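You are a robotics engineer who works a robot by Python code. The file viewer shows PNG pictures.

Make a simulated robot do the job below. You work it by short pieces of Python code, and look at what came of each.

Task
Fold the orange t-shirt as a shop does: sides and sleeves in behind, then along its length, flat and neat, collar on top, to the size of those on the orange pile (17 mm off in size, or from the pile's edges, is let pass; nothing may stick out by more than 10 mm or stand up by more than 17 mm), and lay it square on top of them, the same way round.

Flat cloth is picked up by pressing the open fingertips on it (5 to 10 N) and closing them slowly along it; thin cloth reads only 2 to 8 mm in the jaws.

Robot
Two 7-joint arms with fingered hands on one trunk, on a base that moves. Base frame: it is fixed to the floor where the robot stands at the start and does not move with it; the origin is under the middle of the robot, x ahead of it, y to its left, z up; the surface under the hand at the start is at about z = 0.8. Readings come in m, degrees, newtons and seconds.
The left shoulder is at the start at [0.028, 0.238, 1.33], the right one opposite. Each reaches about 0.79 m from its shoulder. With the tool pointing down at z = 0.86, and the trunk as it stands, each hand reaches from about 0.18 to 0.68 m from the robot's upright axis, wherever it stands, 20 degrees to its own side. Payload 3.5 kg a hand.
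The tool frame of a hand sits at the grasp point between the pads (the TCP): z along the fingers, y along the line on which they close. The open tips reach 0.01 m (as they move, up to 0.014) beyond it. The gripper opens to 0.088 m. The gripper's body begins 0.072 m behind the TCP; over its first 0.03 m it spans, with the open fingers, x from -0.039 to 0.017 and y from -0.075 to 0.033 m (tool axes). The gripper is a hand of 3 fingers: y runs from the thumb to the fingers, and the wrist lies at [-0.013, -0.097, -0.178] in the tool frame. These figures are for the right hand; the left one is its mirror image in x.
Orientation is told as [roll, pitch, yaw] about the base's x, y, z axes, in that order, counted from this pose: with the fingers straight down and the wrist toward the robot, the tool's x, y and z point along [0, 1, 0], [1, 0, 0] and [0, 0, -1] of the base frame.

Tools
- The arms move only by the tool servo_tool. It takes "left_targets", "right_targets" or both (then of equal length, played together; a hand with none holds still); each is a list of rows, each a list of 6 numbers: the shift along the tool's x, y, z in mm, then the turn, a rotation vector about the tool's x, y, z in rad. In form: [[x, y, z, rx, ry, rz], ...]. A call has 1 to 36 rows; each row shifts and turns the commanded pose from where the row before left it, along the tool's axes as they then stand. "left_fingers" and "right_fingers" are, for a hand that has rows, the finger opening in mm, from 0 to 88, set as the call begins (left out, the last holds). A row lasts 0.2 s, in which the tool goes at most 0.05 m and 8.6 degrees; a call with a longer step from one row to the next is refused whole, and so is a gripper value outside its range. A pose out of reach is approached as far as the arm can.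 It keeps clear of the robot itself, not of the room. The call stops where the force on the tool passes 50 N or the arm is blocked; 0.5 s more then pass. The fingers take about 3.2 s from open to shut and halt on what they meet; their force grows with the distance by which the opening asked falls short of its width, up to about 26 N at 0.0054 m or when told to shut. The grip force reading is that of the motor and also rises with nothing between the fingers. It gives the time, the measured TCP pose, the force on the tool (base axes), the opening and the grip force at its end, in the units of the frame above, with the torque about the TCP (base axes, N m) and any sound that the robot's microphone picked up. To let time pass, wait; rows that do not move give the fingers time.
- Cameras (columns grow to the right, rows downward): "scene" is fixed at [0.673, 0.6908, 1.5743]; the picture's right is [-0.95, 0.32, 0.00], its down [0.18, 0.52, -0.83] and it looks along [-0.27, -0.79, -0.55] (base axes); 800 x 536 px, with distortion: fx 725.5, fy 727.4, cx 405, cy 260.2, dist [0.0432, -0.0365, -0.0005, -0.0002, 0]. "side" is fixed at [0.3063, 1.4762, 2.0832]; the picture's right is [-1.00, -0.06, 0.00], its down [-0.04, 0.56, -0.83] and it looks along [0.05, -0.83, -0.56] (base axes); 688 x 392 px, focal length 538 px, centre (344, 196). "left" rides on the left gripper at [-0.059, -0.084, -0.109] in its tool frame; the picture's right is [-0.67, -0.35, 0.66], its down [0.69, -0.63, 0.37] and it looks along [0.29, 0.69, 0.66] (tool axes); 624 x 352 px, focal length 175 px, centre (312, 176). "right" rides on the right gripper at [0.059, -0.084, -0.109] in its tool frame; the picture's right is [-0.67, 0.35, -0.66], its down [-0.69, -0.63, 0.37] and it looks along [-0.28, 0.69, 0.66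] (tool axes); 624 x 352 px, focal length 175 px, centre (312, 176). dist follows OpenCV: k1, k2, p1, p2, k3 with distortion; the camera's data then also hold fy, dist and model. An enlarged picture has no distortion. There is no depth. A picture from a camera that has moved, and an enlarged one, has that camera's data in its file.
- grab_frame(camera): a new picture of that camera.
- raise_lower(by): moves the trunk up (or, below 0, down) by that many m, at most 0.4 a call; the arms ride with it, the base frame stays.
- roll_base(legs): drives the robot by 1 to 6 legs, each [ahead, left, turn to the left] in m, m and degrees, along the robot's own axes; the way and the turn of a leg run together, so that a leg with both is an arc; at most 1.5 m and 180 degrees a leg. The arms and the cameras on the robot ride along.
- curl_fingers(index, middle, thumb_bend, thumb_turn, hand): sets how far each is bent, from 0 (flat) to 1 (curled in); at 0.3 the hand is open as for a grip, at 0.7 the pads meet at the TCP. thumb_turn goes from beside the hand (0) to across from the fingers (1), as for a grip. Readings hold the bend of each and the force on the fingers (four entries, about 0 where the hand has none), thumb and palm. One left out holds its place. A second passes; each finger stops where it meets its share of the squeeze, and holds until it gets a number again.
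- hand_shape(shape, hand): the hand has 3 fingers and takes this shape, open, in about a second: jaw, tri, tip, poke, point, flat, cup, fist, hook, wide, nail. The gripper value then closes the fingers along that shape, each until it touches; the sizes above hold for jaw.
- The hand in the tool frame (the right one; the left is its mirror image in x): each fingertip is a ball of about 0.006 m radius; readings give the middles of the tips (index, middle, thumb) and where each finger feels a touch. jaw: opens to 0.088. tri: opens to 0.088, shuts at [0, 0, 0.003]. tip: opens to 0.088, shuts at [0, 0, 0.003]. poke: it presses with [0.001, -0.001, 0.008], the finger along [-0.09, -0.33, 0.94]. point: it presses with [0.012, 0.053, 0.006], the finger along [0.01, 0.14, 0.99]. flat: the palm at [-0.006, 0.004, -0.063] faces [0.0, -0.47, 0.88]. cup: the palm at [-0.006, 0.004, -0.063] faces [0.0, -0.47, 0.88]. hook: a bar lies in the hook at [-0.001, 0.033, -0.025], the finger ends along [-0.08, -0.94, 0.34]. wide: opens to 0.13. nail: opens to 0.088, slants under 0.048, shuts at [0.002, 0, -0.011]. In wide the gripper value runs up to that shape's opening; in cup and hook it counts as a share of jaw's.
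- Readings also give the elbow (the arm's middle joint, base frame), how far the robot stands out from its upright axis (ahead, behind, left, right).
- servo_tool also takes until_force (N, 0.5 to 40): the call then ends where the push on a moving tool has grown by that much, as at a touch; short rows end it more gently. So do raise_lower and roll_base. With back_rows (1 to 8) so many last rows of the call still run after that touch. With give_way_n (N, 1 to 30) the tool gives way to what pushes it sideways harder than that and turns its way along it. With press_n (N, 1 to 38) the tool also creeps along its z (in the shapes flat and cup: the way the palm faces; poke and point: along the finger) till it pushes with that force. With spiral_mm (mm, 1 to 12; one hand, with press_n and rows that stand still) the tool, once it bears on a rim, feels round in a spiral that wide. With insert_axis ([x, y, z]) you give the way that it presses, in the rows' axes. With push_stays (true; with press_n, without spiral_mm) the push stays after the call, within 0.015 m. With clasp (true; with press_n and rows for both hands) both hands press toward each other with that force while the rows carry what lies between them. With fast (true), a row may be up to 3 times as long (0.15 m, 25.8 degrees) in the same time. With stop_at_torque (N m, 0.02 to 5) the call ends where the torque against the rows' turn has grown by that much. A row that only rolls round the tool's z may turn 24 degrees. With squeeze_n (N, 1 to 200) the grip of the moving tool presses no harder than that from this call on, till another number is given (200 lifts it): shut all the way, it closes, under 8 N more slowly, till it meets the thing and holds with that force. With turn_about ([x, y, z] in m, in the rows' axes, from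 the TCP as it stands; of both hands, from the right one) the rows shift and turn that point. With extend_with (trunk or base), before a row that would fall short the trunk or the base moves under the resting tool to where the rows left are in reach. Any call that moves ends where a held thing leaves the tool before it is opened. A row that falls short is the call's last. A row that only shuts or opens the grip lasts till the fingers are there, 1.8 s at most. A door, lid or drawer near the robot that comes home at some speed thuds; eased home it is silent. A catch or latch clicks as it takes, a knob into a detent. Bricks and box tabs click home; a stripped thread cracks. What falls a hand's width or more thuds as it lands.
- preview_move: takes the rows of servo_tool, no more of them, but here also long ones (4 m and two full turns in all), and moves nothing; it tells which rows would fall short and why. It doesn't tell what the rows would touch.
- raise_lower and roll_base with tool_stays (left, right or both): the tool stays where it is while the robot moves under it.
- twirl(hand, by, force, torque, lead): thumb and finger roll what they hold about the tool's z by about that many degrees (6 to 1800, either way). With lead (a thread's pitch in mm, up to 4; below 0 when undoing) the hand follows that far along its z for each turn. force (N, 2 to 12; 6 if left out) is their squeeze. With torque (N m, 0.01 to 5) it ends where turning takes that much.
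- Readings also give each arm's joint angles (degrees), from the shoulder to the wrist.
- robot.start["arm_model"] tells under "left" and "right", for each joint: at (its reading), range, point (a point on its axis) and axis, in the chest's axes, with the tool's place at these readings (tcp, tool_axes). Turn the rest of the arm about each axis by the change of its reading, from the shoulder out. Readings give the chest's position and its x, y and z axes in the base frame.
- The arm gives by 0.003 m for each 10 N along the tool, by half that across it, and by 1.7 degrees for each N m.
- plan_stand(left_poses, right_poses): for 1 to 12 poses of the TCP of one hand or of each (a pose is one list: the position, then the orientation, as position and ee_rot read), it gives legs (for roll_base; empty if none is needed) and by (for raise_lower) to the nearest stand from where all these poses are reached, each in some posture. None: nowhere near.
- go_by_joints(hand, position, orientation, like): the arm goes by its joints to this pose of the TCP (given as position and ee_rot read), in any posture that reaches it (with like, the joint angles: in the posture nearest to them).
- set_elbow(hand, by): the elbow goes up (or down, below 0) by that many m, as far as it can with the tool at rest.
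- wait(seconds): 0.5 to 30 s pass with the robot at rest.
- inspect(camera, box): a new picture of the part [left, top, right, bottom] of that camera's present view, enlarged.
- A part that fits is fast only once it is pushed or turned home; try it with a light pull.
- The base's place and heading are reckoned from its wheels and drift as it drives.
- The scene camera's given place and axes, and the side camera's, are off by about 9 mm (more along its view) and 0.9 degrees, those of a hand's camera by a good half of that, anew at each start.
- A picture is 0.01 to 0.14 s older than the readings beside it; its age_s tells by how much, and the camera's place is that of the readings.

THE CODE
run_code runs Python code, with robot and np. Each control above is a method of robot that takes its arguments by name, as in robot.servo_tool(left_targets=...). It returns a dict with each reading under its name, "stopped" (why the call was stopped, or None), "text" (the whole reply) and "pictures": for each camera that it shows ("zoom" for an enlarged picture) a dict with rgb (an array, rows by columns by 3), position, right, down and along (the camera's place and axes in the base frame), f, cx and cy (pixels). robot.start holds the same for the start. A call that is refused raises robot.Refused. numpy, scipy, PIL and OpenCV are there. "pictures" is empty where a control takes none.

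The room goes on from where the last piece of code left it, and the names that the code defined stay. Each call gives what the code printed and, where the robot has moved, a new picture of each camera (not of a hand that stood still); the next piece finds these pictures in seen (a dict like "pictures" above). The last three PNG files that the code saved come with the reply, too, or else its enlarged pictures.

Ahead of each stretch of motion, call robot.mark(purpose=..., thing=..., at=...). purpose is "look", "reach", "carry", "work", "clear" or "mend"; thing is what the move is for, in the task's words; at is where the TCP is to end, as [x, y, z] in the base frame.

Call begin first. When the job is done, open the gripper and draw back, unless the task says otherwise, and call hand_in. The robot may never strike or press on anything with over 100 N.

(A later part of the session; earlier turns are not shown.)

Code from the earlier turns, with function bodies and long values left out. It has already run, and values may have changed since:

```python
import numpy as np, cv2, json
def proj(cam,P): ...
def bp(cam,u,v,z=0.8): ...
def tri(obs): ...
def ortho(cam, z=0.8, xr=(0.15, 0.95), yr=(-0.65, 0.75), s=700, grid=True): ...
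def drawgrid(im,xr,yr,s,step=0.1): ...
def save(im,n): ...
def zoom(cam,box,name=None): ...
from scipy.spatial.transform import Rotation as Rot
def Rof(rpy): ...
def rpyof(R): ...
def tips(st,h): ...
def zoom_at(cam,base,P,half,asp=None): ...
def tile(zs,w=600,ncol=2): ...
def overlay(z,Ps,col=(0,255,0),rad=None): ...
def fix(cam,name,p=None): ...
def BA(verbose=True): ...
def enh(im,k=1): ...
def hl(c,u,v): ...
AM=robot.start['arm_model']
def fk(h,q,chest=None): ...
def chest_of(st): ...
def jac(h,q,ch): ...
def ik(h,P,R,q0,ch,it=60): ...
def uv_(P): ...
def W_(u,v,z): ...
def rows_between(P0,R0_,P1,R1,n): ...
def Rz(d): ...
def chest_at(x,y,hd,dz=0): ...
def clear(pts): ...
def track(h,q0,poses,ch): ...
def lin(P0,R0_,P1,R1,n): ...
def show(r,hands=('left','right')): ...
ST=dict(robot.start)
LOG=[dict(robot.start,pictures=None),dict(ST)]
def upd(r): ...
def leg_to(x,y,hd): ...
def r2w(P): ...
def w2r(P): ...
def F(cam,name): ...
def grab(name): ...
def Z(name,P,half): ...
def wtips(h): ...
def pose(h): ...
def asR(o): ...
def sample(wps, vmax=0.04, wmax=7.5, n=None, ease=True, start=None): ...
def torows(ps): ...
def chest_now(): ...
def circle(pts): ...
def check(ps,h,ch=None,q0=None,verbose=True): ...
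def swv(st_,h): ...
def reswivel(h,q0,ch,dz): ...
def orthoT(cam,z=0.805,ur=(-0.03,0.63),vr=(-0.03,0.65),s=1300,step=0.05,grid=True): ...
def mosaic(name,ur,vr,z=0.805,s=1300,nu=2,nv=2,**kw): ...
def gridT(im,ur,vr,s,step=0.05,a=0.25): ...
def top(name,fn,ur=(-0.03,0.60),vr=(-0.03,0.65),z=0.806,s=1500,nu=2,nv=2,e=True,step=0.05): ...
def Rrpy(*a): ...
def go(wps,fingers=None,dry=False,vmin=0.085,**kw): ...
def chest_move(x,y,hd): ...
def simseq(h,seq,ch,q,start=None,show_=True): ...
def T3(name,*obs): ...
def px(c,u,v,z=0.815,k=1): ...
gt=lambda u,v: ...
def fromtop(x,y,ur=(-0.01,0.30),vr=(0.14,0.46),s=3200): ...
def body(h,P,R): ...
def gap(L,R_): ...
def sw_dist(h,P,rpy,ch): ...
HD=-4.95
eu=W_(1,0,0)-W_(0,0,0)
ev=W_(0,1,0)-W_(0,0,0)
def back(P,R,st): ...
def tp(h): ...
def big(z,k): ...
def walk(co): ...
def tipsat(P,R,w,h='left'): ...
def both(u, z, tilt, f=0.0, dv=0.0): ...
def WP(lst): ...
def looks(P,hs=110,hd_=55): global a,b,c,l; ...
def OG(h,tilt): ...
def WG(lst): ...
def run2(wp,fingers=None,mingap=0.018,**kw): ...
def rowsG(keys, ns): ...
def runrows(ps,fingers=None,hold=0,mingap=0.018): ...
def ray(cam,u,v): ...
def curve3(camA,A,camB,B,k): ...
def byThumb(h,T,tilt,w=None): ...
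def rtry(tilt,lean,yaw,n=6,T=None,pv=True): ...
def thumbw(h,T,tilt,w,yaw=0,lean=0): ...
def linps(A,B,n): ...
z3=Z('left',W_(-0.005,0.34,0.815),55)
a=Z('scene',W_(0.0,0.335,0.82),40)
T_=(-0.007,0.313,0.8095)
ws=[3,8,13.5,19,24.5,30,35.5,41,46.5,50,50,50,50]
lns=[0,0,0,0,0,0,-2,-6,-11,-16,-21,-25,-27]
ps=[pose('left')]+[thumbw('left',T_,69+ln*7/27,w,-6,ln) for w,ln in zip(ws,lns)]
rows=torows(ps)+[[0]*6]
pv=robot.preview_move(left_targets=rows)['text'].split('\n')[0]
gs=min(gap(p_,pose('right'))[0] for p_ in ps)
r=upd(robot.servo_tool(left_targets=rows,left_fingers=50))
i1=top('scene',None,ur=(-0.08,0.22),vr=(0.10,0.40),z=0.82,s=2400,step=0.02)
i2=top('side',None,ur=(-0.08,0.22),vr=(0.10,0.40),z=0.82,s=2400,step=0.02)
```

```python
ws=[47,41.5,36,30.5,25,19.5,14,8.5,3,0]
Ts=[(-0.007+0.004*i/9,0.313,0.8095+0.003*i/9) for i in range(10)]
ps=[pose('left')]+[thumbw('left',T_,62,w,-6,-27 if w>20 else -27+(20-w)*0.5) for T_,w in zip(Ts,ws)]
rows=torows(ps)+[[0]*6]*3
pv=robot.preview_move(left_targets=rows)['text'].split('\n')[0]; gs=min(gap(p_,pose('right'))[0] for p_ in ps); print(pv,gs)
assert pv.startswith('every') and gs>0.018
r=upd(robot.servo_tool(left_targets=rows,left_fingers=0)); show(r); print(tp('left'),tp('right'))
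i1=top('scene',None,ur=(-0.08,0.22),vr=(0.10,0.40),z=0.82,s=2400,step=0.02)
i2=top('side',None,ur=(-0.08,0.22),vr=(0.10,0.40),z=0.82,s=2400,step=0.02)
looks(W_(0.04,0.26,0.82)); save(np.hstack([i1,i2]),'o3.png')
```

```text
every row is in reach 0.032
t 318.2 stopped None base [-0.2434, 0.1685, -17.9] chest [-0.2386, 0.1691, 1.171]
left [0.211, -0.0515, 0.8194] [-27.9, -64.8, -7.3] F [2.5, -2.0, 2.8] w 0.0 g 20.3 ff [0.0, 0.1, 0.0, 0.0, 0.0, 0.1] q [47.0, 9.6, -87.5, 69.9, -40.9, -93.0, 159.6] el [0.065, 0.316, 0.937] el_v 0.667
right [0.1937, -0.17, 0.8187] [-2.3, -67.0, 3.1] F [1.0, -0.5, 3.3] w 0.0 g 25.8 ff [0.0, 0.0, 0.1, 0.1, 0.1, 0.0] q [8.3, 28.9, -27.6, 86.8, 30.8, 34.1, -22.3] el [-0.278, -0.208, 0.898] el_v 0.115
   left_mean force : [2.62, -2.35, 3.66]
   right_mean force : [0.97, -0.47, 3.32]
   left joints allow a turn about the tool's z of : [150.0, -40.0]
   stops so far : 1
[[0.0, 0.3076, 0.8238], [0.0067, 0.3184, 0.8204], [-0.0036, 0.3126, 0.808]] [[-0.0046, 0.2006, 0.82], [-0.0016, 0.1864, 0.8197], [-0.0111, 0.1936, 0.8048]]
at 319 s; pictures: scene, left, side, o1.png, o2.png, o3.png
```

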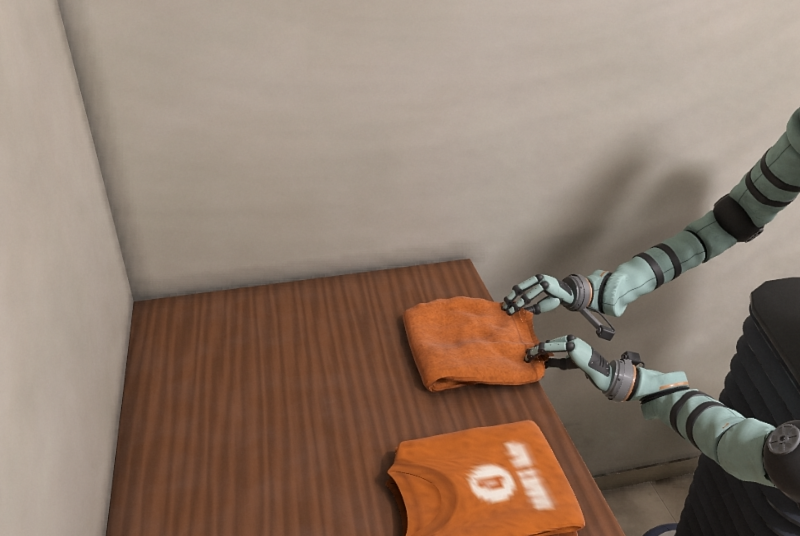

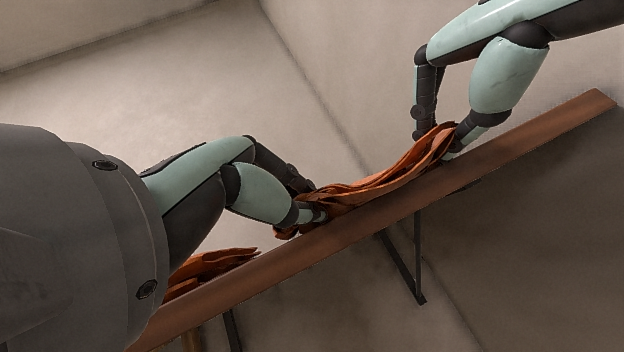

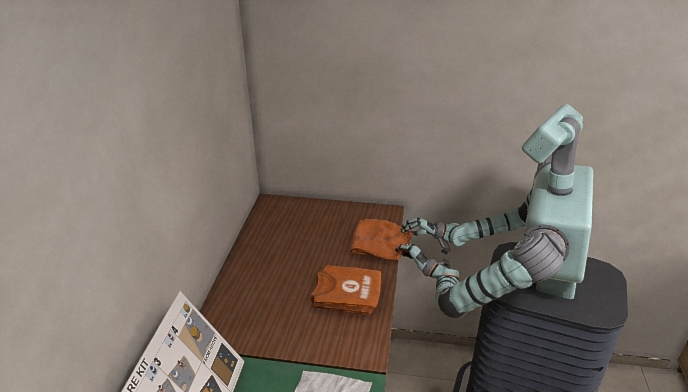

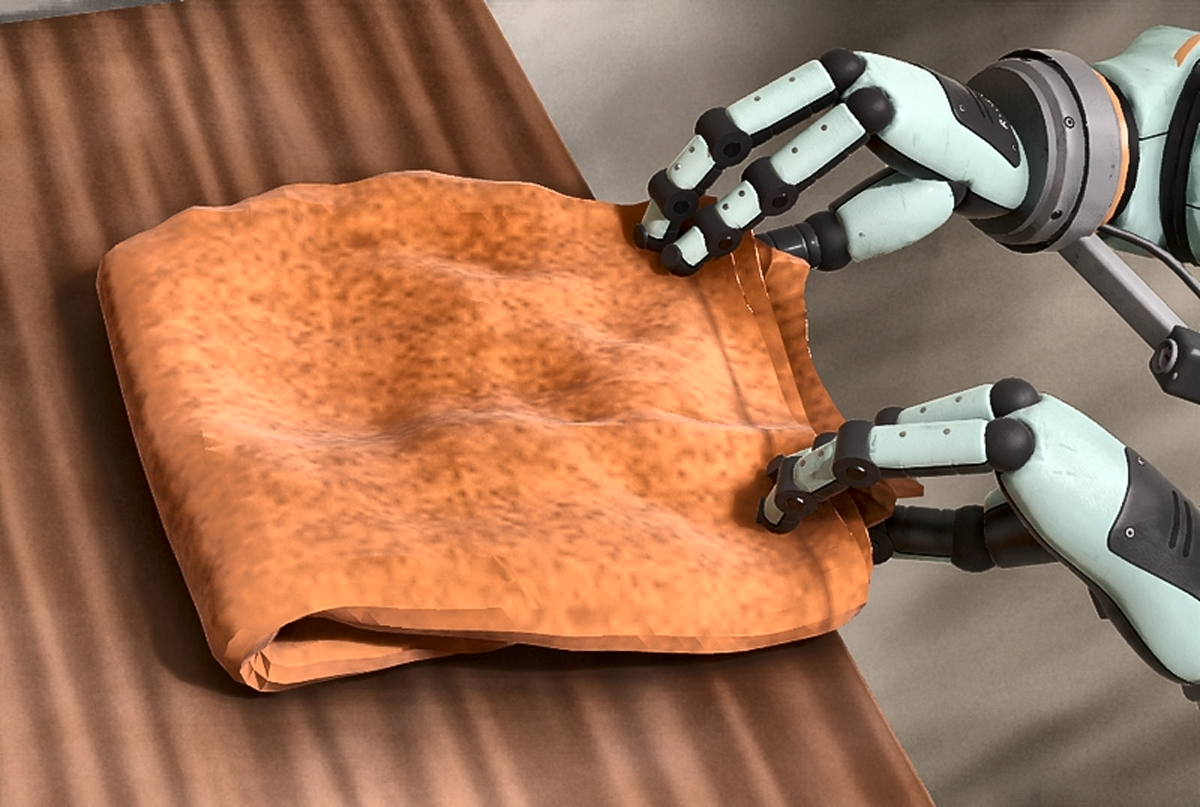

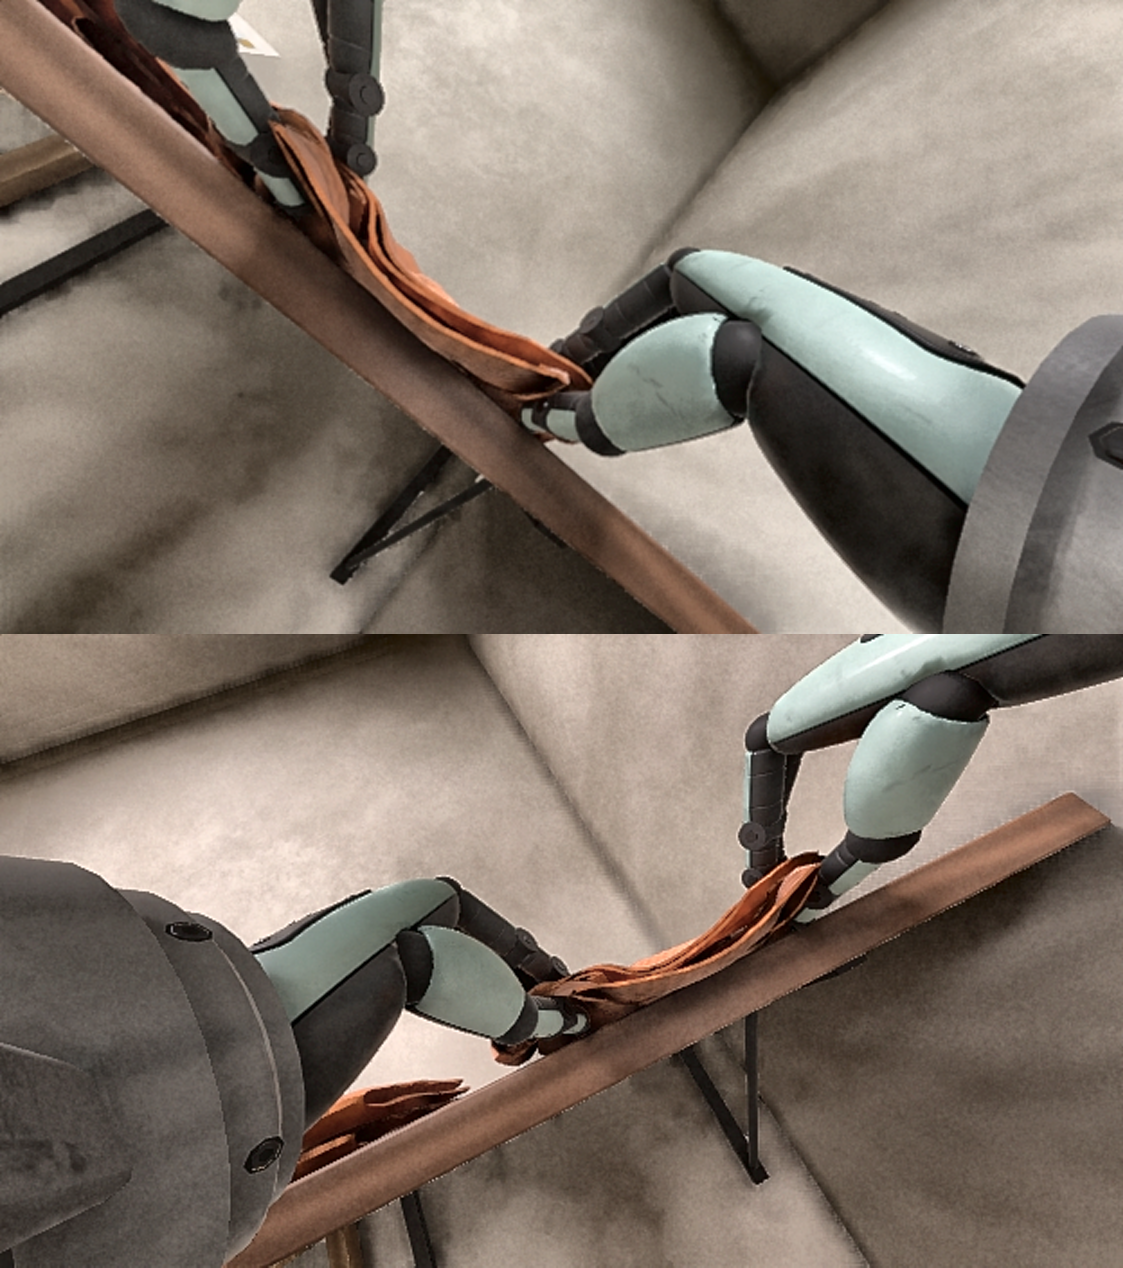

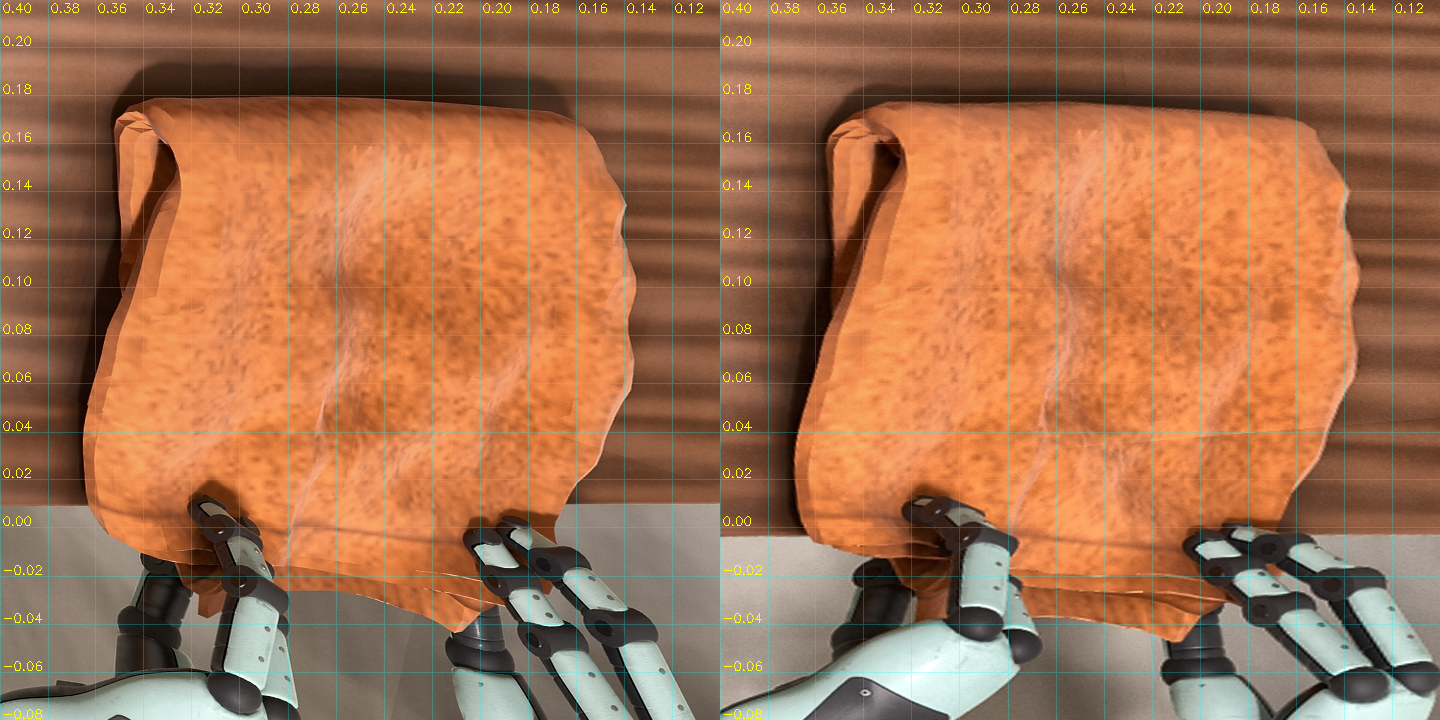

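```python
RF={'left':pose('left')[1].copy(),'right':pose('right')[1].copy()}; TF={'left':63,'right':66}
for h in RF: print(h,uv_(pose(h)[0]),pose(h)[0][2],'y',np.round([RF[h][:,1]@eu,RF[h][:,1]@ev,RF[h][2,1]],2),'z',np.round([RF[h][:,2]@eu,RF[h][:,2]@ev,RF[h][2,2]],2))
def OF(h,tilt): return Rot.from_rotvec(-ev*np.radians(tilt-TF[h])).as_matrix()@RF[h]
SEP=0.119
def WF(lst):
    return {'left':[(W_(u,v+SEP/2,z),OF('left',t)) for u,v,z,t in lst],'right':[(W_(u,v-SEP/2,z),OF('right',t)) for u,v,z,t in lst]}
xb,yb,_=W_(-0.27,0.533,0); STAND=(float(xb),float(yb),float(HD)); print(STAND,leg_to(*STAND))
# hanging pose after the drive, brought back to the present stand
hang=WF([(0.06,0.53,1.06,0)])
for h in hang:
    P,R=back(*hang[h][0],STAND); print(h,uv_(P),P[2],np.round(rpyof(R)))
lift=WF([(0.012,0.253,0.86,61),(0.03,0.253,0.93,44),(0.035,0.258,0.99,18),(0.0,0.29,1.05,3)])
for h in lift: lift[h].append(back(*hang[h][0],STAND))
ch2=chest_move(*STAND)
lay=WF([(0.035,0.53,1.005,0),(0.10,0.53,0.985,-10),(0.17,0.53,0.93,-20),(0.215,0.53,0.88,-28),(0.232,0.53,0.858,-32),(0.28,0.53,0.87,-32)])
for h in ('left','right'):
    q=simseq(h,lift[h],chest_now(),ST[h+'_joint angles']); print('  --'); simseq(h,lay[h],ch2,q)
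```

```text
left [-0.003  0.315] 0.8194 y [ 0.43 -0.02  0.9 ] z [ 0.78 -0.5  -0.38]
right [-0.01   0.195] 0.8187 y [0.39 0.05 0.92] z [ 0.92  0.09 -0.39]
(-0.03300236868280097, 0.19030942943617707, -4.95) [0.2023388587608926, 0.06318830977902232, 12.95]
left [-0.143  0.474] 1.06 [-30.  -2. -19.]
right [-0.17   0.358] 1.06 [  5.  -1. -15.]
   l [0.012 0.312] 0.86 [-28. -63.  -7.] q [ 51.  13. -85.  79. -36. -91. 153.] err 0.0000 lim 16 el(u,v,z) [-0.159  0.679] 0.95 minv 0.674 sw -67
   l [0.03  0.312] 0.93 [-29. -46.  -6.] q [ 55.  20. -72.  98. -10. -87. 135.] err 0.0001 lim 26 el(u,v,z) [-0.128  0.7  ] 0.98 minv 0.690 sw -63
   l [0.035 0.318] 0.99 [-30. -20.  -6.] q [ 59.  20. -52. 106.  31. -96. 121.] err 0.0000 lim 38 el(u,v,z) [-0.11   0.693] 1.01 minv 0.693 sw -54
   l [0.    0.349] 1.05 [-30.  -5.  -6.] q [  60.   18.  -36.  114.   62. -122.  127.] err 0.0000 lim 30 el(u,v,z) [-0.107  0.681] 1.02 minv 0.681 sw -44
   l [-0.143  0.474] 1.06 [-30.  -2. -19.] q [  51.   23.  -21.  142.  119. -162.  154.] err 0.0400 lim 2 el(u,v,z) [-0.124  0.732] 0.99 minv 0.694 sw -36
  --
   l [0.035 0.59 ] 1.005 [-30.  -2.  -6.] q [  33.    9.  -22.  142.   99. -162.  133.] err 0.0576 lim 2 el(u,v,z) [-0.061  0.795] 0.91 minv 0.795 sw -18
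   l [0.1  0.59] 0.985 [-30.   8.  -6.] q [  27.    0.  -13.  139.   90. -161.  119.] err 0.0350 lim 2 el(u,v,z) [-0.094  0.759] 0.89 minv 0.759 sw -5
   l [0.17 0.59] 0.93 [-30.  18.  -6.] q [  31.   -5.   -3.  116.   75. -144.   95.] err 0.0000 lim 8 el(u,v,z) [-0.079  0.734] 0.90 minv 0.732 sw 2
   l [0.215 0.589] 0.88 [-31.  26.  -6.] q [  36.   -3.   -0.   97.   69. -131.   84.] err 0.0000 lim 19 el(u,v,z) [-0.052  0.742] 0.92 minv 0.737 sw 0
   l [0.232 0.59 ] 0.858 [-31.  30.  -6.] q [  39.   -2.    1.   87.   68. -127.   80.] err 0.0000 lim 21 el(u,v,z) [-0.037  0.745] 0.93 minv 0.743 sw -1
   l [0.28 0.59] 0.87 [-31.  30.  -6.] q [  49.    1.    3.   73.   66. -120.   75.] err 0.0000 lim 23 el(u,v,z) [0.003 0.747] 0.96 minv 0.746 sw -3
   r [0.012 0.193] 0.86 [ -1. -62.   2.] q [  9.  27. -20.  95.  41.  14. -23.] err 0.0000 lim 49 el(u,v,z) [-0.471  0.123] 0.89 minv 0.117 sw 37
   r [0.03  0.193] 0.93 [  2. -45.  -1.] q [ 14.   8.   2. 111.  42. -45.  -6.] err 0.0000 lim 31 el(u,v,z) [-0.424  0.198] 0.88 minv 0.152 sw 9
   r [0.035 0.199] 0.99 [  4. -19.  -2.] q [  36.    9.    7.  112.   52. -103.   29.] err 0.0002 lim 30 el(u,v,z) [-0.315  0.188] 0.92 minv 0.188 sw 6
   r [0.   0.23] 1.05 [ 5. -4. -2.] q [  51.    2.   11.  113.   77. -155.   64.] err 0.0001 lim 9 el(u,v,z) [-0.249  0.225] 0.97 minv 0.194 sw -2
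   r [-0.17   0.358] 1.06 [  5.  -1. -15.] q [  79.   40.  -47.  142.  133. -159.  170.] err 0.0186 lim 2 el(u,v,z) [-0.214  0.09 ] 1.14 minv 0.066 sw 74
  --
   r [0.035 0.471] 1.005 [ 5. -1. -2.] q [  76.   37.  -58.  142.  121. -155.  170.] err 0.0375 lim 2 el(u,v,z) [0.076 0.211] 1.12 minv 0.202 sw 75
   r [0.1  0.47] 0.985 [ 6.  9. -2.] q [  54.   32.  -39.  135.  115. -162.  149.] err 0.0182 lim 2 el(u,v,z) [0.026 0.199] 1.01 minv 0.190 sw 52
   r [0.17 0.47] 0.93 [ 6. 19. -2.] q [  43.   13.  -22.  112.   97. -162.  117.] err 0.0002 lim 2 el(u,v,z) [-0.013  0.272] 0.95 minv 0.217 sw 26
   r [0.215 0.47 ] 0.88 [ 7. 27. -1.] q [  44.    4.  -13.   91.   76. -146.   90.] err 0.0001 lim 4 el(u,v,z) [-0.012  0.314] 0.94 minv 0.299 sw 15
   r [0.232 0.47 ] 0.858 [ 7. 31. -1.] q [  47.    5.  -13.   81.   73. -138.   83.] err 0.0000 lim 22 el(u,v,z) [0.001 0.315] 0.96 minv 0.314 sw 16
   r [0.28 0.47] 0.87 [ 7. 31. -1.] q [  57.    6.  -13.   65.   69. -128.   73.] err 0.0000 lim 29 el(u,v,z) [0.036 0.321] 1.00 minv 0.317 sw 20
at 319 s; pictures: none, as the robot has not moved
```

```python
prev=None
for i,r_ in enumerate([robot.start]+LOG):
    try:
        cz=r_['chest position'][2]
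    except Exception as e: continue
    if prev is not None and abs(cz-prev['chest position'][2])>0.01:
        for x in (prev,r_):
            print(i,x.get('clock'),x['chest position'],x['robot x, y, heading'],'R',x['right_position'],np.round(x['right_joint angles']),'L',x['left_position'],np.round(x['left_joint angles']),x.get('stopped'))
        print()
    prev=r_
print(ST['trunk travel left (down, up)'],ST['stands out'],ST['chest axes'])
```

```text
2 0.0 [-0.0242, -0.0006, 1.3226] [0.0021, 0.0002, -0.1] R [0.403, -0.2577, 1.1137] [  20.   14.    6.  133.   78. -152.   73.] L [0.5143, 0.0512, 1.1077] [  50.   18.  -35.   99.   61. -123.   93.] None
2 2.9 [-0.0194, 0.0983, 1.2927] [-0.0024, 0.0894, -11.5] R [0.3423, -0.2396, 1.0782] [  18.   28.   -1.  133.   78. -140.   79.] L [0.5145, 0.036, 1.0714] [  47.   13.  -31.   99.   56. -125.   89.] the arm was blocked (right forearm on something outside, right, 1.03 m up); the commanded pose is now the measured one

5 9.7 [-0.0164, 0.2273, 1.2928] [0.0017, 0.2193, -18.2] R [0.4393, -0.0816, 1.0319] [  57.   22.  -18.   56.  130. -143.  -38.] L [0.4189, 0.1683, 1.102] [  37.   19.  -26.  127.   80. -145.   92.] None
5 11.8 [0.0107, 0.2182, 1.1708] [0.0017, 0.2193, -18.2] R [0.4386, -0.0814, 0.9127] [  62.   38.  -40.   70.  139. -120.  -44.] L [0.4183, 0.1687, 0.9836] [  65.   49.  -52.  135.   84. -115.  109.] None

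[-0.248, 0.207] [0.54, 0.25, 0.31, 0.45] [[0.9451, -0.3053, -0.1166], [0.3075, 0.9515, 0.0008], [0.1107, -0.0366, 0.9932]]
at 319 s; pictures: none, as the robot has not moved
```

```python
def chest_at(ub,vb,z,hd=None):
    hd=HD if hd is None else hd
    f=np.clip((z-1.171)/(1.293-1.171),0,1.3); pitch=6.7-5.3*f; off=0.005-0.0247*f
    Rh=Rz(hd); return W_(ub,vb,z)+Rh@np.array([off,0,0]), Rh@Rot.from_rotvec([0,np.radians(pitch),0]).as_matrix()
def solve_sw(h,P,R,ch,sw,q0):
    q,e,pts=ik(h,P,R,np.array(q0,float),ch); sg=1 if h=='right' else -1
    for k_ in range(300):
        J,tcp,Rt,pts=jac(h,q,ch); cur=sg*circle(pts)[4]
        if abs(cur-sw)<1: break
        n=np.linalg.svd(J)[2][-1]; d=sg*circle(fk(h,q+n*0.5,ch)[2])[4]-cur
        q=q+n*np.sign(d*(sw-cur))*1.0; q,e,pts=ik(h,P,R,q,ch)
    return q,e,pts
def laytest(ub,z,t0,t1,sw,verbose=False):
    ch=chest_at(ub,0.533,z); res=[]
    lay=WF([(0.035,0.53,1.03,t0),(0.035,0.53,1.005,t0),(0.10,0.53,0.985,t0+(t1-t0)*0.35),(0.17,0.53,0.93,t0+(t1-t0)*0.7),(0.232,0.53,0.858,t1),(0.28,0.53,0.87,t1)])
    for h in ('left','right'):
        q,e,pts=solve_sw(h,*lay[h][0],ch,sw,[40,30,-30,120,70,-120,80]); rg=np.array(AM[h]['range']); seq=[]; cur=lay[h][0]
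        for P,R in lay[h][1:]: seq+=linps(cur,(P,R),4)[1:]; cur=(P,R)
        o=track(h,q,seq,ch); Q=np.array([x[0] for x in o])
        res.append('%s err %.3f lim %3.0f q4 %3.0f..%3.0f q6 %4.0f elv %.2f'%(h[0],max([e]+[x[1] for x in o]),np.minimum(Q-rg[:,0],rg[:,1]-Q).min(),Q[:,3].max(),Q[:,3].min(),Q[:,5].min(),min(uv_(x[2][3])[1] for x in o)))
    print(ub,z,t0,t1,sw,' | '.join(res))
for ub,z in ((-0.27,1.29),(-0.25,1.33),(-0.29,1.29),(-0.30,1.25)):
    for sw in (25,55): laytest(ub,z,10,-25,sw)
```

```text
-0.27 1.29 10 -25 25 l err 0.011 lim   2 q4 142.. 50 q6 -104 elv 0.65 | r err 0.007 lim   2 q4 142.. 43 q6 -112 elv 0.36
-0.27 1.29 10 -25 55 l err 0.011 lim   2 q4 142.. 50 q6 -104 elv 0.65 | r err 0.007 lim   2 q4 142.. 43 q6 -112 elv 0.36
-0.25 1.33 10 -25 25 l err 0.000 lim   3 q4 141.. 44 q6  -77 elv 0.79 | r err 0.000 lim   4 q4 140.. 37 q6 -116 elv 0.18
-0.25 1.33 10 -25 55 l err 0.000 lim   3 q4 141.. 44 q6  -75 elv 0.81 | r err 0.000 lim   3 q4 141.. 37 q6 -127 elv 0.15
-0.29 1.29 10 -25 25 l err 0.000 lim   3 q4 141.. 39 q6  -99 elv 0.75 | r err 0.000 lim   3 q4 141.. 27 q6 -126 elv 0.20
-0.29 1.29 10 -25 55 l err 0.000 lim   3 q4 141.. 39 q6  -99 elv 0.75 | r err 0.000 lim   3 q4 141.. 28 q6 -131 elv 0.16
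-0.3 1.25 10 -25 25 l err 0.069 lim   2 q4 142.. 50 q6 -114 elv 0.66 | r err 0.022 lim   2 q4 142.. 41 q6 -123 elv 0.36
-0.3 1.25 10 -25 55 l err 0.069 lim   2 q4 142.. 50 q6 -114 elv 0.66 | r err 0.022 lim   2 q4 142.. 41 q6 -123 elv 0.36
at 319 s; pictures: none, as the robot has not moved
```

```python
for ub,z,t0,t1 in ((-0.26,1.33,-5,-20),(-0.27,1.31,-8,-20),(-0.28,1.30,-8,-18),(-0.25,1.35,0,-20)):
    for sw in (30,55): laytest(ub,z,t0,t1,sw)
# carrying pose with the low trunk, at the present stand
for key in ((-0.03,0.36,1.035,20),(-0.06,0.40,1.035,25),(-0.06,0.40,1.035,15),(-0.02,0.40,1.035,10)):
    lift=WF([(0.012,0.253,0.86,61),(0.03,0.253,0.93,44),(0.035,0.262,0.99,22),key])
    print(key)
    for h in ('left','right'):
        cur=pose(h); seq=[]
        for P,R in lift[h]: seq+=linps(cur,(P,R),5)[1:]; cur=(P,R)
        o=track(h,ST[h+'_joint angles'],seq,chest_now()); print('  ',h[0],o[-1][0].round(),'err %.3f'%max(x[1] for x in o),'elv %.3f'%min(uv_(x[2][3])[1] for x in o))
```

```text
-0.26 1.33 -5 -20 30 l err 0.000 lim   6 q4 138.. 46 q6  -93 elv 0.79 | r err 0.000 lim   8 q4 136.. 41 q6 -132 elv 0.19
-0.26 1.33 -5 -20 55 l err 0.000 lim   5 q4 139.. 46 q6  -85 elv 0.81 | r err 0.000 lim   7 q4 137.. 41 q6 -126 elv 0.16
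-0.27 1.31 -8 -20 30 l err 0.000 lim   5 q4 139.. 49 q6 -103 elv 0.79 | r err 0.000 lim   8 q4 136.. 44 q6 -143 elv 0.20
-0.27 1.31 -8 -20 55 l err 0.000 lim   4 q4 140.. 50 q6  -91 elv 0.82 | r err 0.000 lim   7 q4 137.. 45 q6 -132 elv 0.16
-0.28 1.3 -8 -18 30 l err 0.000 lim   5 q4 139.. 51 q6 -106 elv 0.79 | r err 0.000 lim   8 q4 136.. 46 q6 -146 elv 0.20
-0.28 1.3 -8 -18 55 l err 0.000 lim   4 q4 140.. 51 q6  -93 elv 0.82 | r err 0.000 lim   8 q4 136.. 47 q6 -133 elv 0.17
-0.25 1.35 0 -20 30 l err 0.000 lim   6 q4 138.. 44 q6  -81 elv 0.80 | r err 0.000 lim   7 q4 137.. 40 q6 -122 elv 0.18
-0.25 1.35 0 -20 55 l err 0.000 lim   6 q4 138.. 44 q6  -79 elv 0.81 | r err 0.000 lim   7 q4 137.. 40 q6 -122 elv 0.15
(-0.03, 0.36, 1.035, 20)
   l [  49.   30.  -44.  135.   42. -117.  125.] err 0.000 elv 0.669
   r [  34.   -5.   -4.  131.   46. -123.   45.] err 0.000 elv 0.116
(-0.06, 0.4, 1.035, 25)
   l [  5. -21. -22. 142.   5. -91.  36.] err 0.012 elv 0.596
   r [  26.   -8.  -15.  139.   34. -117.   43.] err 0.000 elv 0.116
(-0.06, 0.4, 1.035, 15)
   l [  19.  -21.  -17.  142.   22. -119.   63.] err 0.024 elv 0.588
   r [  34.  -13.  -10.  134.   45. -138.   53.] err 0.000 elv 0.116
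(-0.02, 0.4, 1.035, 10)
   l [  48.   37.  -35.  137.   60. -117.  126.] err 0.000 elv 0.669
   r [  42.  -13.   -5.  123.   48. -139.   54.] err 0.000 elv 0.116
at 319 s; pictures: none, as the robot has not moved
```

```python
def mkstand(u,v): p=W_(u,v,0); return (float(p[0]),float(p[1]),float(HD))
def trk(h,q,start,keys,ch,tag):
    cur=start; seq=[]
    for P,R in keys: seq+=linps(cur,(P,R),5)[1:]; cur=(P,R)
    o=track(h,q,seq,ch); Q=np.array([x[0] for x in o]); rg=np.array(AM[h]['range'])
    print('  ',tag,h[0],o[-1][0].round(),'err %.3f lim %.0f'%(max(x[1] for x in o),np.minimum(Q-rg[:,0],rg[:,1]-Q).min()),'elv %.3f'%min(uv_(x[2][3])[1] for x in o),'sw %.0f'%circle(o[-1][2])[4]); return o[-1][0]
for uA,uB,t0 in ((-0.39,-0.29,15),(-0.41,-0.30,15),(-0.41,-0.30,5)):
    SA,SB=mkstand(uA,0.533),mkstand(uB,0.533); print(uA,uB,t0,leg_to(*SA))
    hang=WF([(0.035,0.53,1.04,t0)]); lift=WF([(0.012,0.253,0.86,61),(0.03,0.253,0.93,44),(0.035,0.262,0.99,22)])
    for h in ('left','right'):
        bk=back(*hang[h][0],SA); print('   carry',uv_(bk[0]))
        q=trk(h,ST[h+'_joint angles'],pose(h),lift[h]+[bk],chest_now(),'lift')
        q=trk(h,q,hang[h][0],WF([(0.035,0.53,0.985,t0)])[h],chest_move(*SA),'down')
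        q=trk(h,q,WF([(0.035+uB-uA,0.53,0.985,t0)])[h][0],WF([(0.185,0.53,0.925,-8),(0.232,0.53,0.858,-25),(0.285,0.53,0.87,-25)])[h],chest_move(*SB),'lay')
```

```text
-0.39 -0.29 15 [0.0828501452669747, 0.04962710149102636, 12.95]
   carry [-0.051  0.453]
   lift l [ 49.  47. -39. 142.  55. -98. 116.] err 0.000 lim 2 elv 0.669 sw -61
   down l [ 41.  46. -44. 139.  41. -88. 111.] err 0.000 lim 3 elv 0.952 sw -60
   lay l [ 61.  32. -47.  72.  88. -77.  77.] err 0.000 lim 9 elv 0.865 sw -62
   carry [-0.078  0.337]
   lift r [  31.  -19.  -16.  137.   28. -140.   57.] err 0.000 lim 4 elv 0.116 sw -9
   down r [  22.   -7.  -23.  136.   25. -126.   60.] err 0.000 lim 6 elv 0.357 sw -0
   lay r [  57.   -6.    7.   65.   41. -121.   55.] err 0.000 lim 7 elv 0.369 sw -3
-0.41 -0.3 15 [0.06293535968465512, 0.04736690010969368, 12.95]
   carry [-0.031  0.448]
   lift l [ 51.  48. -40. 138.  55. -93. 114.] err 0.000 lim 6 elv 0.669 sw -63
   down l [ 43.  47. -44. 135.  42. -84. 109.] err 0.000 lim 7 elv 0.953 sw -61
   lay l [ 62.  31. -48.  69.  89. -76.  75.] err 0.000 lim 12 elv 0.859 sw -63
   carry [-0.058  0.332]
   lift r [  34.  -17.  -13.  133.   28. -137.   56.] err 0.000 lim 6 elv 0.116 sw -8
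   down r [  25.   -7.  -20.  132.   25. -123.   58.] err 0.000 lim 8 elv 0.357 sw -0
   lay r [  59.   -5.    7.   61.   40. -118.   54.] err 0.000 lim 7 elv 0.369 sw -2
-0.41 -0.3 5 [0.06293535968465512, 0.04736690010969368, 12.95]
   carry [-0.031  0.448]
   lift l [ 53.  45. -35. 134.  70. -99. 114.] err 0.000 lim 10 elv 0.669 sw -60
   down l [ 44.  43. -38. 132.  58. -92. 108.] err 0.000 lim 11 elv 0.942 sw -57
   lay l [ 60.  28. -41.  69.  86. -80.  74.] err 0.000 lim 15 elv 0.851 sw -56
   carry [-0.058  0.332]
   lift r [  41.  -21.   -6.  128.   45. -159.   71.] err 0.000 lim 2 elv 0.116 sw -12
   down r [  32.   -8.  -15.  128.   43. -143.   72.] err 0.000 lim 5 elv 0.367 sw 0
   lay r [  59.    1.   -3.   61.   50. -117.   60.] err 0.000 lim 15 elv 0.344 sw 10
at 319 s; pictures: none, as the robot has not moved
```

```python
SA=mkstand(-0.41,0.533); SB=mkstand(-0.30,0.533)
hang=WF([(0.035,0.53,1.045,15)]); lift=WF([(0.012,0.253,0.86,61),(0.035,0.253,0.93,44),(0.04,0.256,0.985,26),(0.02,0.285,1.03,18)])
for h in lift: lift[h].append(back(*hang[h][0],SA))
robot.mark(purpose='carry',thing='orange t-shirt',at=[float(x) for x in W_(0.232,0.53,0.858)])
r=run2(lift,vmax=0.022,wmax=5)
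looks(W_(-0.04,0.39,0.96),150,70)
```

```text
right rows 20 maxerr 0.0001 end q [  36.  -14.  -14.  134.   35. -142.   64.] elbow [-0.095 -0.024  0.923] min elbow v 0.116 worst-case v -0.018 swivel end -3
left rows 20 maxerr 0.0001 end q [ 48.  44. -35. 138.  57. -97. 111.] elbow [0.135 0.475 1.024] min elbow v 0.669 worst-case v 0.391 swivel end -58
gap 0.03 every row is in reach
t 323.8 stopped None base [-0.2434, 0.1685, -17.9] chest [-0.2376, 0.1703, 1.1719]
left [0.1956, 0.0855, 1.0448] [-29.9, -16.9, -19.2] F [-0.7, -2.1, 2.2] w 0.0 g 26.5 ff [0.0, 0.0, 0.0, 0.1, 0.0, 0.0] q [48.8, 45.4, -36.4, 138.3, 56.5, -95.6, 111.5] el [0.134, 0.479, 1.031] el_v 0.835
right [0.1582, -0.0285, 1.0441] [4.0, -16.3, -14.7] F [-0.9, -0.1, 0.0] w 0.0 g 26.4 ff [0.0, 0.1, 0.0, 0.1, 0.0, 0.1] q [43.3, 8.5, -23.9, 134.6, 62.9, -154.0, 99.7] el [-0.076, -0.137, 0.943] el_v 0.203
   left joints allow a turn about the tool's z of : [50.0, -30.0]
   right joints allow a turn about the tool's z of : [20.0, -330.0]
   stops so far : 1
at 325 s; pictures: scene, right, left, side, o1.png, o3.png, o2.png
```

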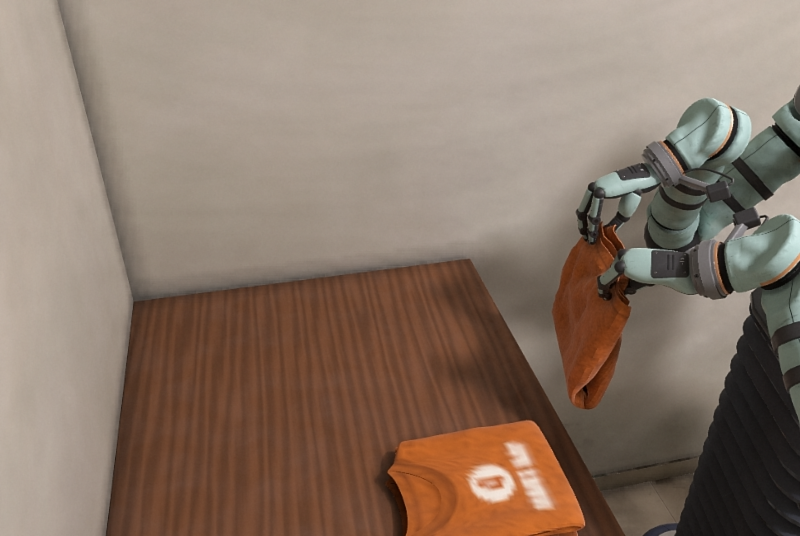

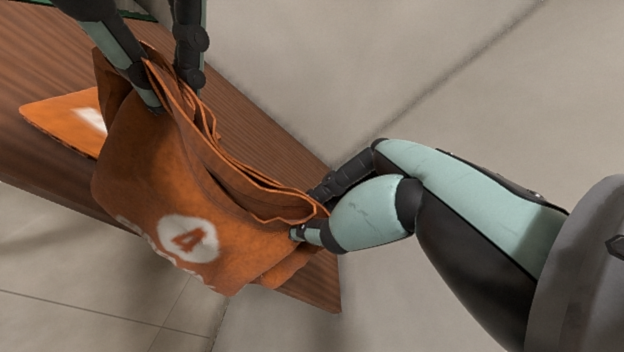

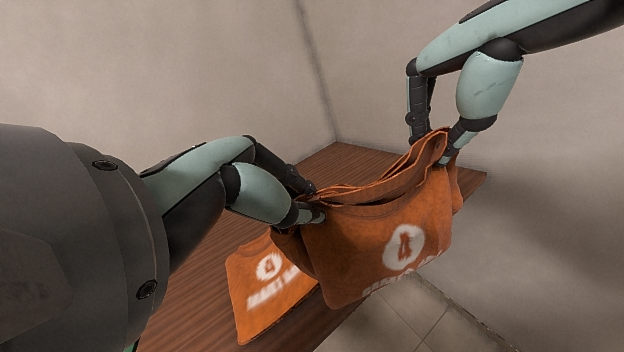

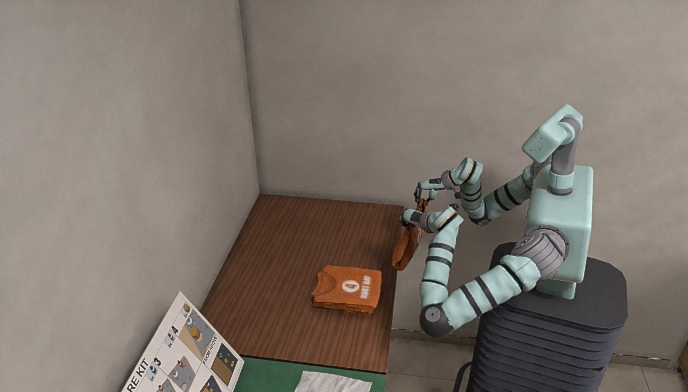

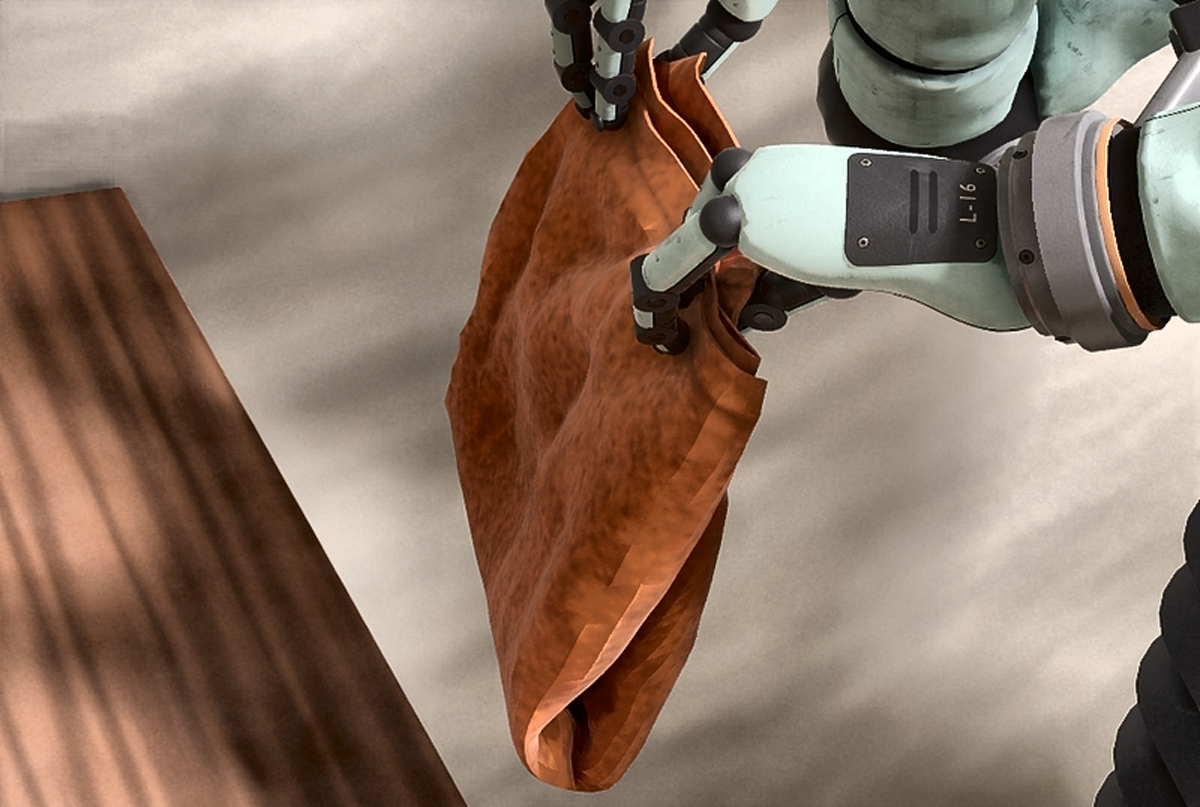

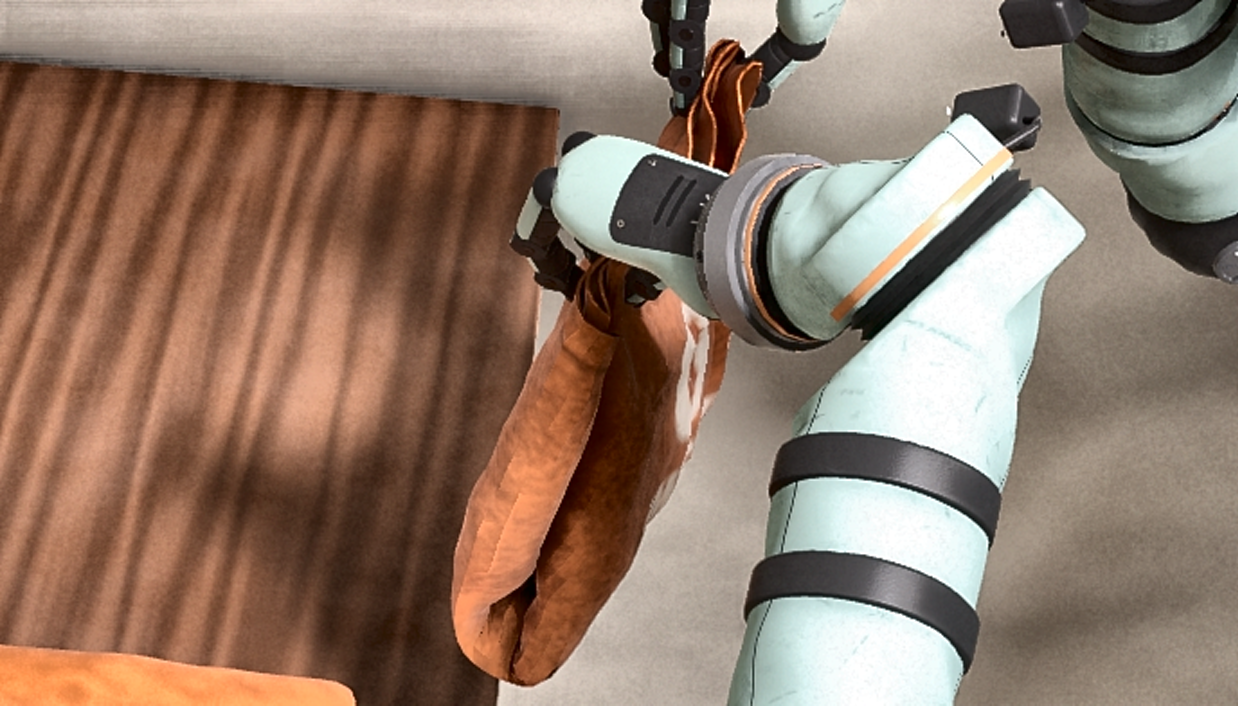

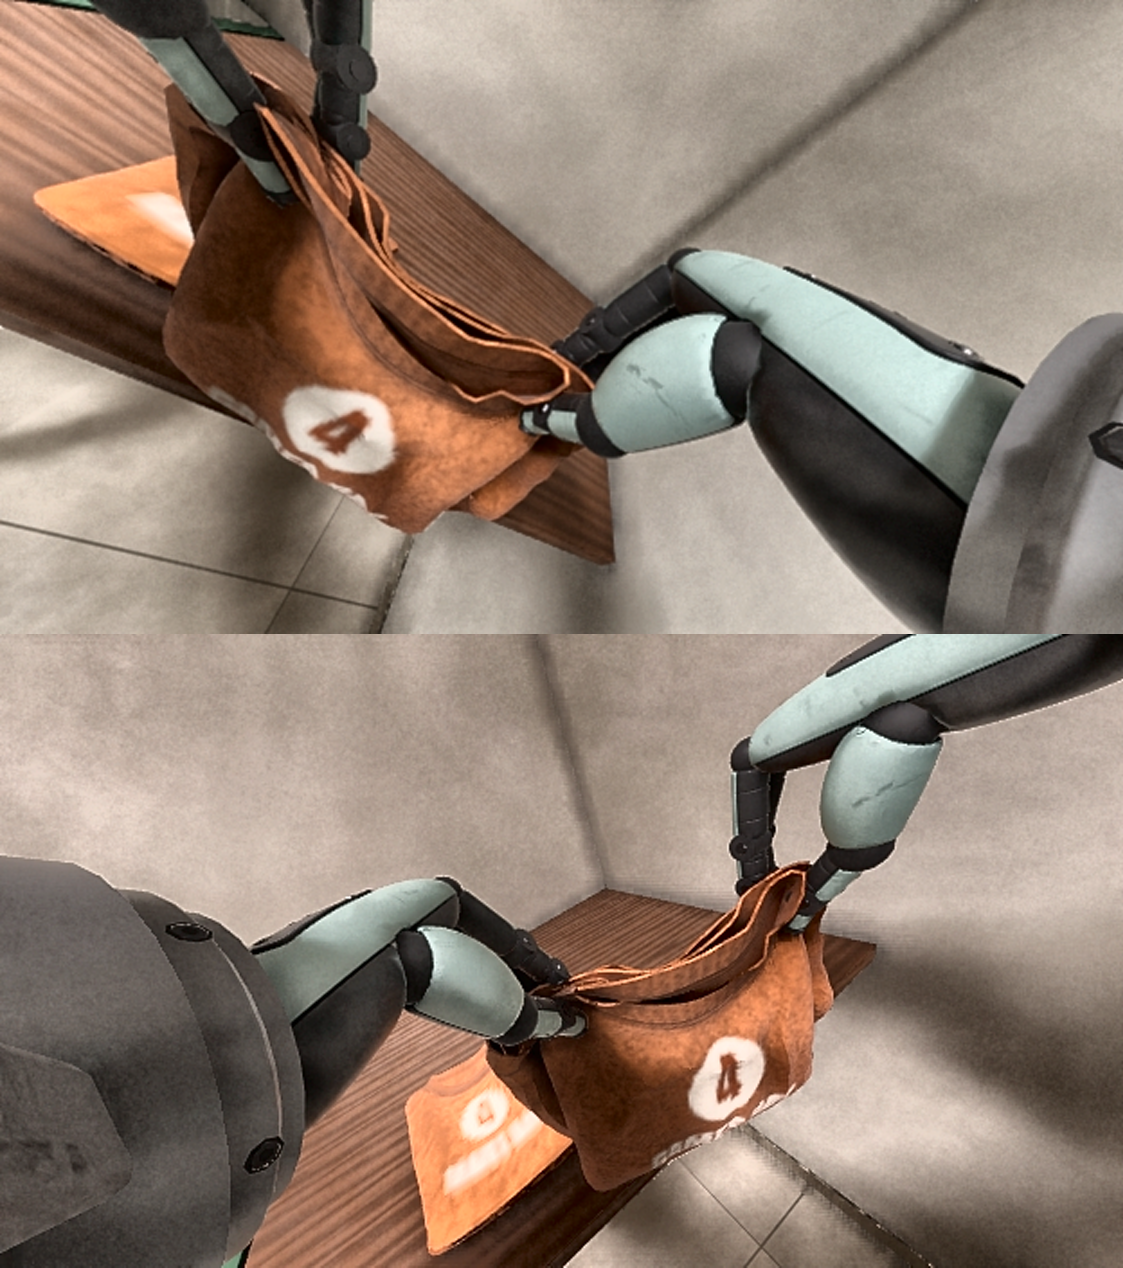

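```python
r=upd(robot.roll_base(legs=[leg_to(*SA)])); show(r)
print(tp('left'),tp('right'))
looks(W_(0.06,0.53,0.93),150,70)
```

```text
t 326.9 stopped None base [-0.1734, 0.2097, -5.2] chest [-0.1689, 0.2066, 1.1719]
left [0.2719, 0.2201, 1.0449] [-29.9, -16.9, -6.4] F [1.8, -0.7, 2.7] w 0.0 g 26.4 ff [0.0, 0.0, 0.0, 0.0, 0.1, 0.0] q [48.8, 45.5, -36.3, 138.4, 56.5, -95.6, 111.5] el [0.124, 0.59, 1.031] el_v 0.945
right [0.2604, 0.101, 1.0439] [3.9, -16.3, -1.9] F [0.0, -1.8, 0.0] w 0.0 g 26.2 ff [0.0, 0.0, 0.1, 0.1, 0.0, 0.0] q [43.2, 8.4, -24.0, 134.7, 62.9, -154.2, 99.8] el [0.056, -0.057, 0.942] el_v 0.294
   stops so far : 1
[[0.0369, 0.5837, 1.0444], [0.0407, 0.5962, 1.0378], [0.0236, 0.5896, 1.0381]] [[0.0342, 0.4754, 1.0417], [0.0367, 0.4619, 1.0389], [0.021, 0.4692, 1.0365]]
at 328 s; pictures: scene, right, left, side, o1.png, o3.png, o2.png
```

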